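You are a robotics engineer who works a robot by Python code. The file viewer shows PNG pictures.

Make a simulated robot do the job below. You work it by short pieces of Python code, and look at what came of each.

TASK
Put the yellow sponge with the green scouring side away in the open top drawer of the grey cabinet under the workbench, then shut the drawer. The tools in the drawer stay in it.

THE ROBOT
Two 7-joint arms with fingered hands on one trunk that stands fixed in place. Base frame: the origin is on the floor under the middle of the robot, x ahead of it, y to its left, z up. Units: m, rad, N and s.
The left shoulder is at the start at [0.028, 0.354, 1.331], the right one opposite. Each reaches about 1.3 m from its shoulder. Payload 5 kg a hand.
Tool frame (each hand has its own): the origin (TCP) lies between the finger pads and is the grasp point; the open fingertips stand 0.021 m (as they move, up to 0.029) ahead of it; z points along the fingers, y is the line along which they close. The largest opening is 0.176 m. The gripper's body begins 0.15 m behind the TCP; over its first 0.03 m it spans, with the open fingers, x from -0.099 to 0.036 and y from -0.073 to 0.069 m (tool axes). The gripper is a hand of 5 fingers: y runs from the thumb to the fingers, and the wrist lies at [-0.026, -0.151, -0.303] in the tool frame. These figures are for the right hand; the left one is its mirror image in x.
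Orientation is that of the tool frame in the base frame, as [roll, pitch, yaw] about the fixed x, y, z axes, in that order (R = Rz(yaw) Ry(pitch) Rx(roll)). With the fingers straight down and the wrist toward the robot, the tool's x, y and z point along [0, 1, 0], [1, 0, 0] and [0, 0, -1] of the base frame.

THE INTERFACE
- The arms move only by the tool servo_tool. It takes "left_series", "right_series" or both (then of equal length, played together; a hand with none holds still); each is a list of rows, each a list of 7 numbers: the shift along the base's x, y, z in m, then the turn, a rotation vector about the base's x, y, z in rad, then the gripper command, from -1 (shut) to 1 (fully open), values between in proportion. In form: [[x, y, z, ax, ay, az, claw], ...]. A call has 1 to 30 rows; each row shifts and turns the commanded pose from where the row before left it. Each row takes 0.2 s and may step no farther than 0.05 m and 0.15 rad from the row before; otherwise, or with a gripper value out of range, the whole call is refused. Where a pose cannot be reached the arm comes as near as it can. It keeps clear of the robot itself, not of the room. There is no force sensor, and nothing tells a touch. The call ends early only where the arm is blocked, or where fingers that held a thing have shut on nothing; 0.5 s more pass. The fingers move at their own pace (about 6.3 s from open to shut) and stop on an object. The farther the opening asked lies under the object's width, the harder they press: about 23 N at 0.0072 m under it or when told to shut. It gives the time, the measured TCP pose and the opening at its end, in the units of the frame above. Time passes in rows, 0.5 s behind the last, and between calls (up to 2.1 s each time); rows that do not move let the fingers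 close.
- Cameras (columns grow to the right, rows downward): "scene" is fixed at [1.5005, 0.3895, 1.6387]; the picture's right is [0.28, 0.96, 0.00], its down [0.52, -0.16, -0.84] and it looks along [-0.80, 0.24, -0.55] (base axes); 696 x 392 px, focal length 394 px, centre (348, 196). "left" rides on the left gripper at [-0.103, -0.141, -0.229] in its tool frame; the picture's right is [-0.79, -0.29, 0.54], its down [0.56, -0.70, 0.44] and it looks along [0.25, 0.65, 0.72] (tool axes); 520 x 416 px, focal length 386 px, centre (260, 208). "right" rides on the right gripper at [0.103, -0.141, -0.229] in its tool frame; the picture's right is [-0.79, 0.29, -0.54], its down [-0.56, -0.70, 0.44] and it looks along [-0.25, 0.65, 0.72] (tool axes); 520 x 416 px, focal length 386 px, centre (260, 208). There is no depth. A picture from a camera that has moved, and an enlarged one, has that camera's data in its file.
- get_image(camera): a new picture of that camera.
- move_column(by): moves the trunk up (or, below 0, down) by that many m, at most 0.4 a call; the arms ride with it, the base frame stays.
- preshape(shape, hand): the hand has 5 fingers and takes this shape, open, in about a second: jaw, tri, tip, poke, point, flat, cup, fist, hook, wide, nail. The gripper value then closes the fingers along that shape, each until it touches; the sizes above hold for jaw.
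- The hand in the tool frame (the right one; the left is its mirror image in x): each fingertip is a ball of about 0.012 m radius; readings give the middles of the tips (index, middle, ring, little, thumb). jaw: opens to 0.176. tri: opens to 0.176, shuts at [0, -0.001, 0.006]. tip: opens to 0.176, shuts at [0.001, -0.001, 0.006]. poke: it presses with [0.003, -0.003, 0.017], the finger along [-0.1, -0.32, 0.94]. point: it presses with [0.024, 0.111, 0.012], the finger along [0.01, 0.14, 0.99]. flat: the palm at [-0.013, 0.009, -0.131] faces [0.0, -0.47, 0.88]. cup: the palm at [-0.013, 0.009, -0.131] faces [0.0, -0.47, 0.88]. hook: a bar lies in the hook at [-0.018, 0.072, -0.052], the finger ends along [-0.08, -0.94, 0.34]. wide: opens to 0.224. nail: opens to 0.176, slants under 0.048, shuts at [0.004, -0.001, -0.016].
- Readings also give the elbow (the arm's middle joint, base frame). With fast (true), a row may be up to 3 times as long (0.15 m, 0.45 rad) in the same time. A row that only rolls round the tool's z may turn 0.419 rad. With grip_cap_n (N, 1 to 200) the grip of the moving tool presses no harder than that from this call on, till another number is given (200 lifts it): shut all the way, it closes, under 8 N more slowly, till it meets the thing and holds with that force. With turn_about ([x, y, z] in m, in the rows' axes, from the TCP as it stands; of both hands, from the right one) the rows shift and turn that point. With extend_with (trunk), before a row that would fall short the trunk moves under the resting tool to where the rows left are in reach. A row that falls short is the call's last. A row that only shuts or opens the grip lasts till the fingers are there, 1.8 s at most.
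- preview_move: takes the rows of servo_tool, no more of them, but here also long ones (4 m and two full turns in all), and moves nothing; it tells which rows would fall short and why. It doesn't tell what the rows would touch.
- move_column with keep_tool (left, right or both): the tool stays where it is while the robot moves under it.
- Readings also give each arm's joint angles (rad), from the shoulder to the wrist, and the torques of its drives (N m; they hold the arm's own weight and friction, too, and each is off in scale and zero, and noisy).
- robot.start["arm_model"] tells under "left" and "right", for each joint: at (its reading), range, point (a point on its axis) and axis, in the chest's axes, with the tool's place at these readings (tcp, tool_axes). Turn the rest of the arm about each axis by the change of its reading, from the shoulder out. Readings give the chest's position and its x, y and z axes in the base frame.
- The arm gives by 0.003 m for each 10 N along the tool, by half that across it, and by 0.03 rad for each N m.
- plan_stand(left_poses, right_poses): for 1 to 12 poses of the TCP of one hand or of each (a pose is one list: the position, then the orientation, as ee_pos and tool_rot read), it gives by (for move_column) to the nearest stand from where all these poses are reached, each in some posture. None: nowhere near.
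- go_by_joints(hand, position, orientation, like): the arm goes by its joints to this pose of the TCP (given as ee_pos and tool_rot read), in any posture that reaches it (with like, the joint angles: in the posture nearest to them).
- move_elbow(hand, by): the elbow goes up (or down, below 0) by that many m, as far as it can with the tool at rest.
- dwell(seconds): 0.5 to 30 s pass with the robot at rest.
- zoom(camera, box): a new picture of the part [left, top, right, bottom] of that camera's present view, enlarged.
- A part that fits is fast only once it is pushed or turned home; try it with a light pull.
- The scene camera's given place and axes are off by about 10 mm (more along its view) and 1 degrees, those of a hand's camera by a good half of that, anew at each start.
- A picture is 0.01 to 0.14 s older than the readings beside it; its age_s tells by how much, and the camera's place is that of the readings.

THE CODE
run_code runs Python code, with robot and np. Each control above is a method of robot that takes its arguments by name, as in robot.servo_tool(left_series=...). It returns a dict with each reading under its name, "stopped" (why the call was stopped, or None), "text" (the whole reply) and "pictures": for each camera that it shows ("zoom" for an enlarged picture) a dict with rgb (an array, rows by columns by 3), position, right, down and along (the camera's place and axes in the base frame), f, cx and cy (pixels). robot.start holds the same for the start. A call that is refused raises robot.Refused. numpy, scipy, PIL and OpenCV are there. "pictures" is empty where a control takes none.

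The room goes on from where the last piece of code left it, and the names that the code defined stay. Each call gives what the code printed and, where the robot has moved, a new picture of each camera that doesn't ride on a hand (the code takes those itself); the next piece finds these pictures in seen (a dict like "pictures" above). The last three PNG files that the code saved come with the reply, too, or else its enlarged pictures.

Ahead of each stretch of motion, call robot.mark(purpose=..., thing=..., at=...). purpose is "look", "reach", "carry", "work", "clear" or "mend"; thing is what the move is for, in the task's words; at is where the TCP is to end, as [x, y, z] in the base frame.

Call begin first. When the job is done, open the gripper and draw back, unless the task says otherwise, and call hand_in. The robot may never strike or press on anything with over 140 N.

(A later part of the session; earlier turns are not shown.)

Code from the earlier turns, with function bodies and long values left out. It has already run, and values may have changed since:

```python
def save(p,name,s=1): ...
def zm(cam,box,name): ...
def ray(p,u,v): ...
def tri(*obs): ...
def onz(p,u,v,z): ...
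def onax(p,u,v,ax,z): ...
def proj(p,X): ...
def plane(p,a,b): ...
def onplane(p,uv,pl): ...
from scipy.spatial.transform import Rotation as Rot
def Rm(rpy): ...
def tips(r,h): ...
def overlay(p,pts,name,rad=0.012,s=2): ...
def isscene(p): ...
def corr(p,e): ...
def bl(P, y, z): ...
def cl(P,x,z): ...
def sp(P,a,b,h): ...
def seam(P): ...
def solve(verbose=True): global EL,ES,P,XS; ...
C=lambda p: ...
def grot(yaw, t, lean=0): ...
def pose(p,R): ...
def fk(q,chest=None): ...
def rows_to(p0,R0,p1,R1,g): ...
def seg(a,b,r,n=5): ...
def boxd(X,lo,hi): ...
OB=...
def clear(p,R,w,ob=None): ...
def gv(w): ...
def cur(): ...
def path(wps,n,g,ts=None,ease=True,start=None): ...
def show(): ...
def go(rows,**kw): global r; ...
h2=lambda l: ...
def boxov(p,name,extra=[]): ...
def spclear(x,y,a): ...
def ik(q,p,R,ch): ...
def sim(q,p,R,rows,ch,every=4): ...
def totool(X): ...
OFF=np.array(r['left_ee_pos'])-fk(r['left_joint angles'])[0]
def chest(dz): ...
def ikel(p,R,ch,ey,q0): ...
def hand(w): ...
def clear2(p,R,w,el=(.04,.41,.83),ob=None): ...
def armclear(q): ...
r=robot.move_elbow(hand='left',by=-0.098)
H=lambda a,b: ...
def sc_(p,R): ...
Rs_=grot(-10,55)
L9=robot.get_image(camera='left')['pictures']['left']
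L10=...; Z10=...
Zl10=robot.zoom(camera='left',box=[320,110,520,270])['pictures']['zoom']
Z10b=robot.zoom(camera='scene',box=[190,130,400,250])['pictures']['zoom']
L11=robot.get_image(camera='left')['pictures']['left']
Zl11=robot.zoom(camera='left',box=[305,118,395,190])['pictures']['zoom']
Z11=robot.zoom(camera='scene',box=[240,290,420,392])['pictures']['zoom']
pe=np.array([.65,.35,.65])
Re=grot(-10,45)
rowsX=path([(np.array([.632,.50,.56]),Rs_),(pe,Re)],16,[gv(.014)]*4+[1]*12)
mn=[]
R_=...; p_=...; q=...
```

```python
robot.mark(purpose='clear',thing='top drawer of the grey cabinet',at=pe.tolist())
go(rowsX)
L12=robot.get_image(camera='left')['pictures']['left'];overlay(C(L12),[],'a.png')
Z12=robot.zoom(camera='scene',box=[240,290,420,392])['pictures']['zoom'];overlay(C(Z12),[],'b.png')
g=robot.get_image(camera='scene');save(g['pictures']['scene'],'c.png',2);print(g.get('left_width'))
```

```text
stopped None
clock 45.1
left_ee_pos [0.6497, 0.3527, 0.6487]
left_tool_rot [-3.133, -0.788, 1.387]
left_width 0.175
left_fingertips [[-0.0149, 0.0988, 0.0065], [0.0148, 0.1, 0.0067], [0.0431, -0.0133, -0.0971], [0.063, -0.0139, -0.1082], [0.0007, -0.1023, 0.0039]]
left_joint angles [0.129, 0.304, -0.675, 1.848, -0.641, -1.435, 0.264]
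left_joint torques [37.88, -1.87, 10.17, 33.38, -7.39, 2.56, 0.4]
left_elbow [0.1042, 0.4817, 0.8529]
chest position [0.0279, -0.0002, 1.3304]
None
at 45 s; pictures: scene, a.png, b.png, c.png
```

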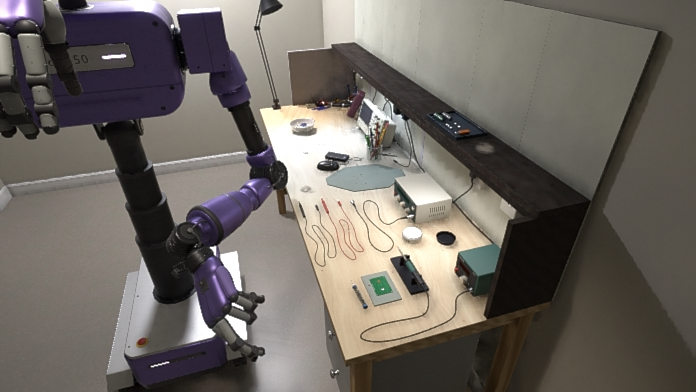

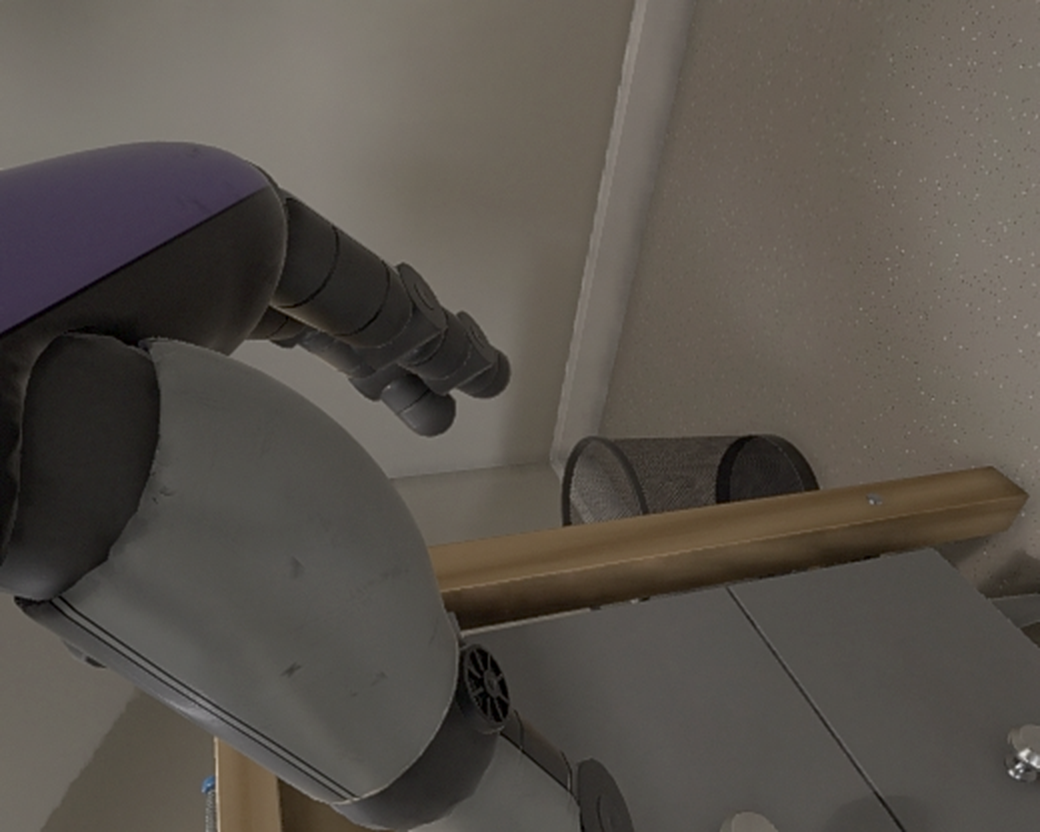

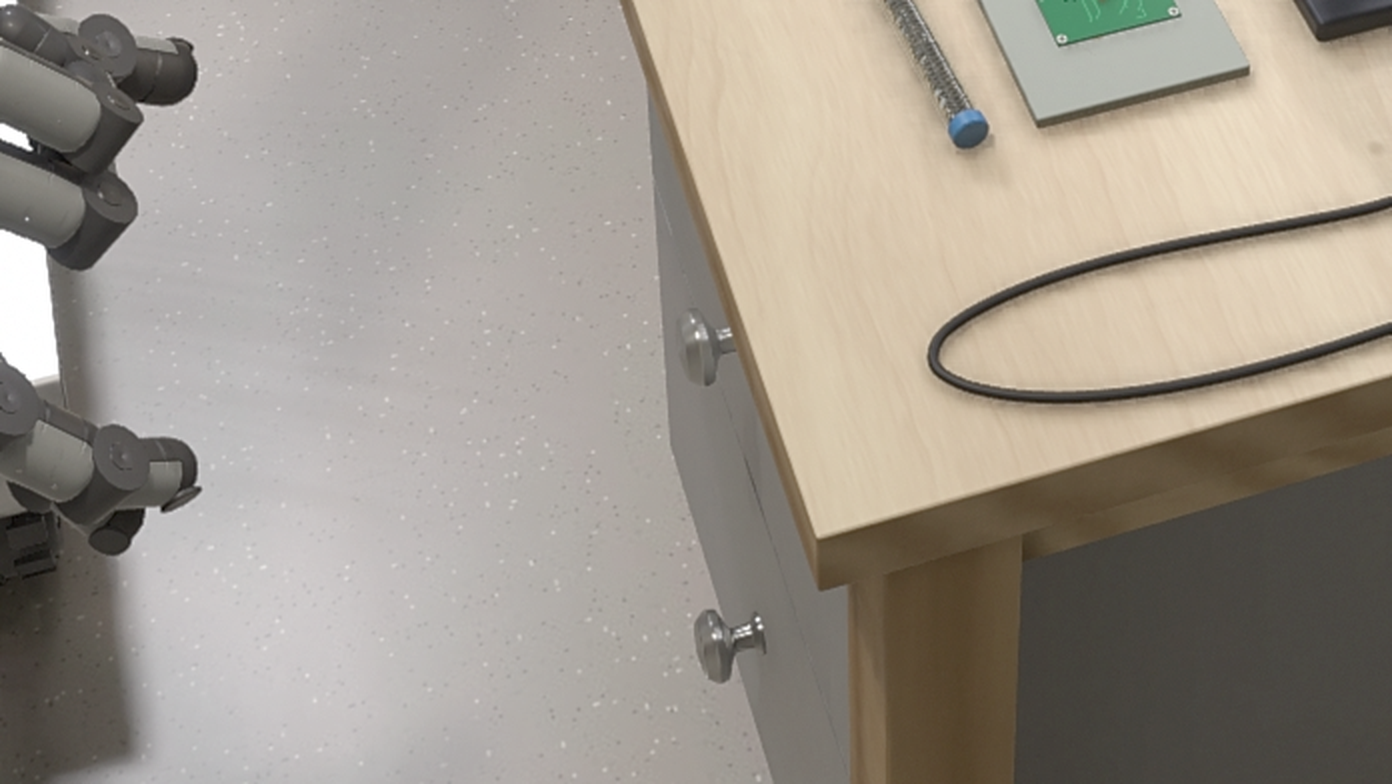

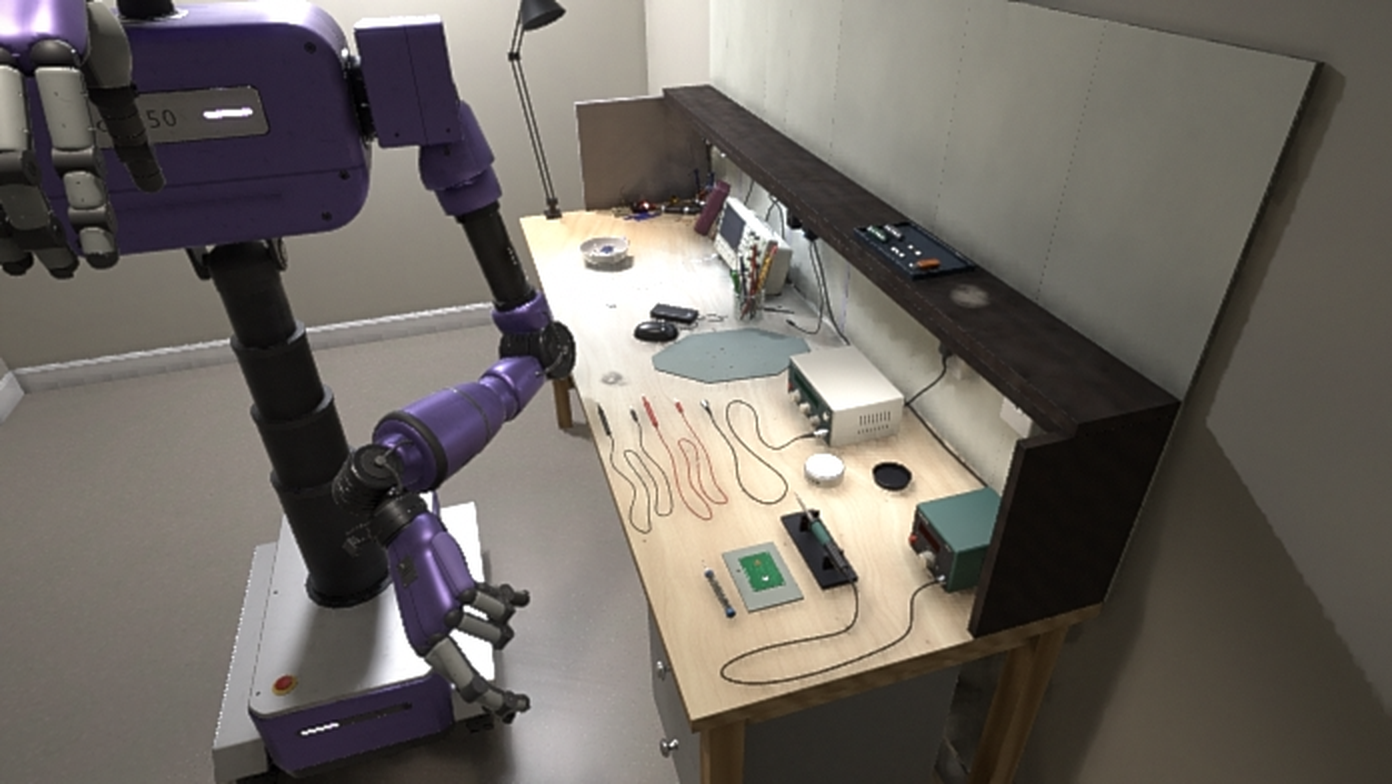

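Request:
hand_in()

```text
Handed in.
```

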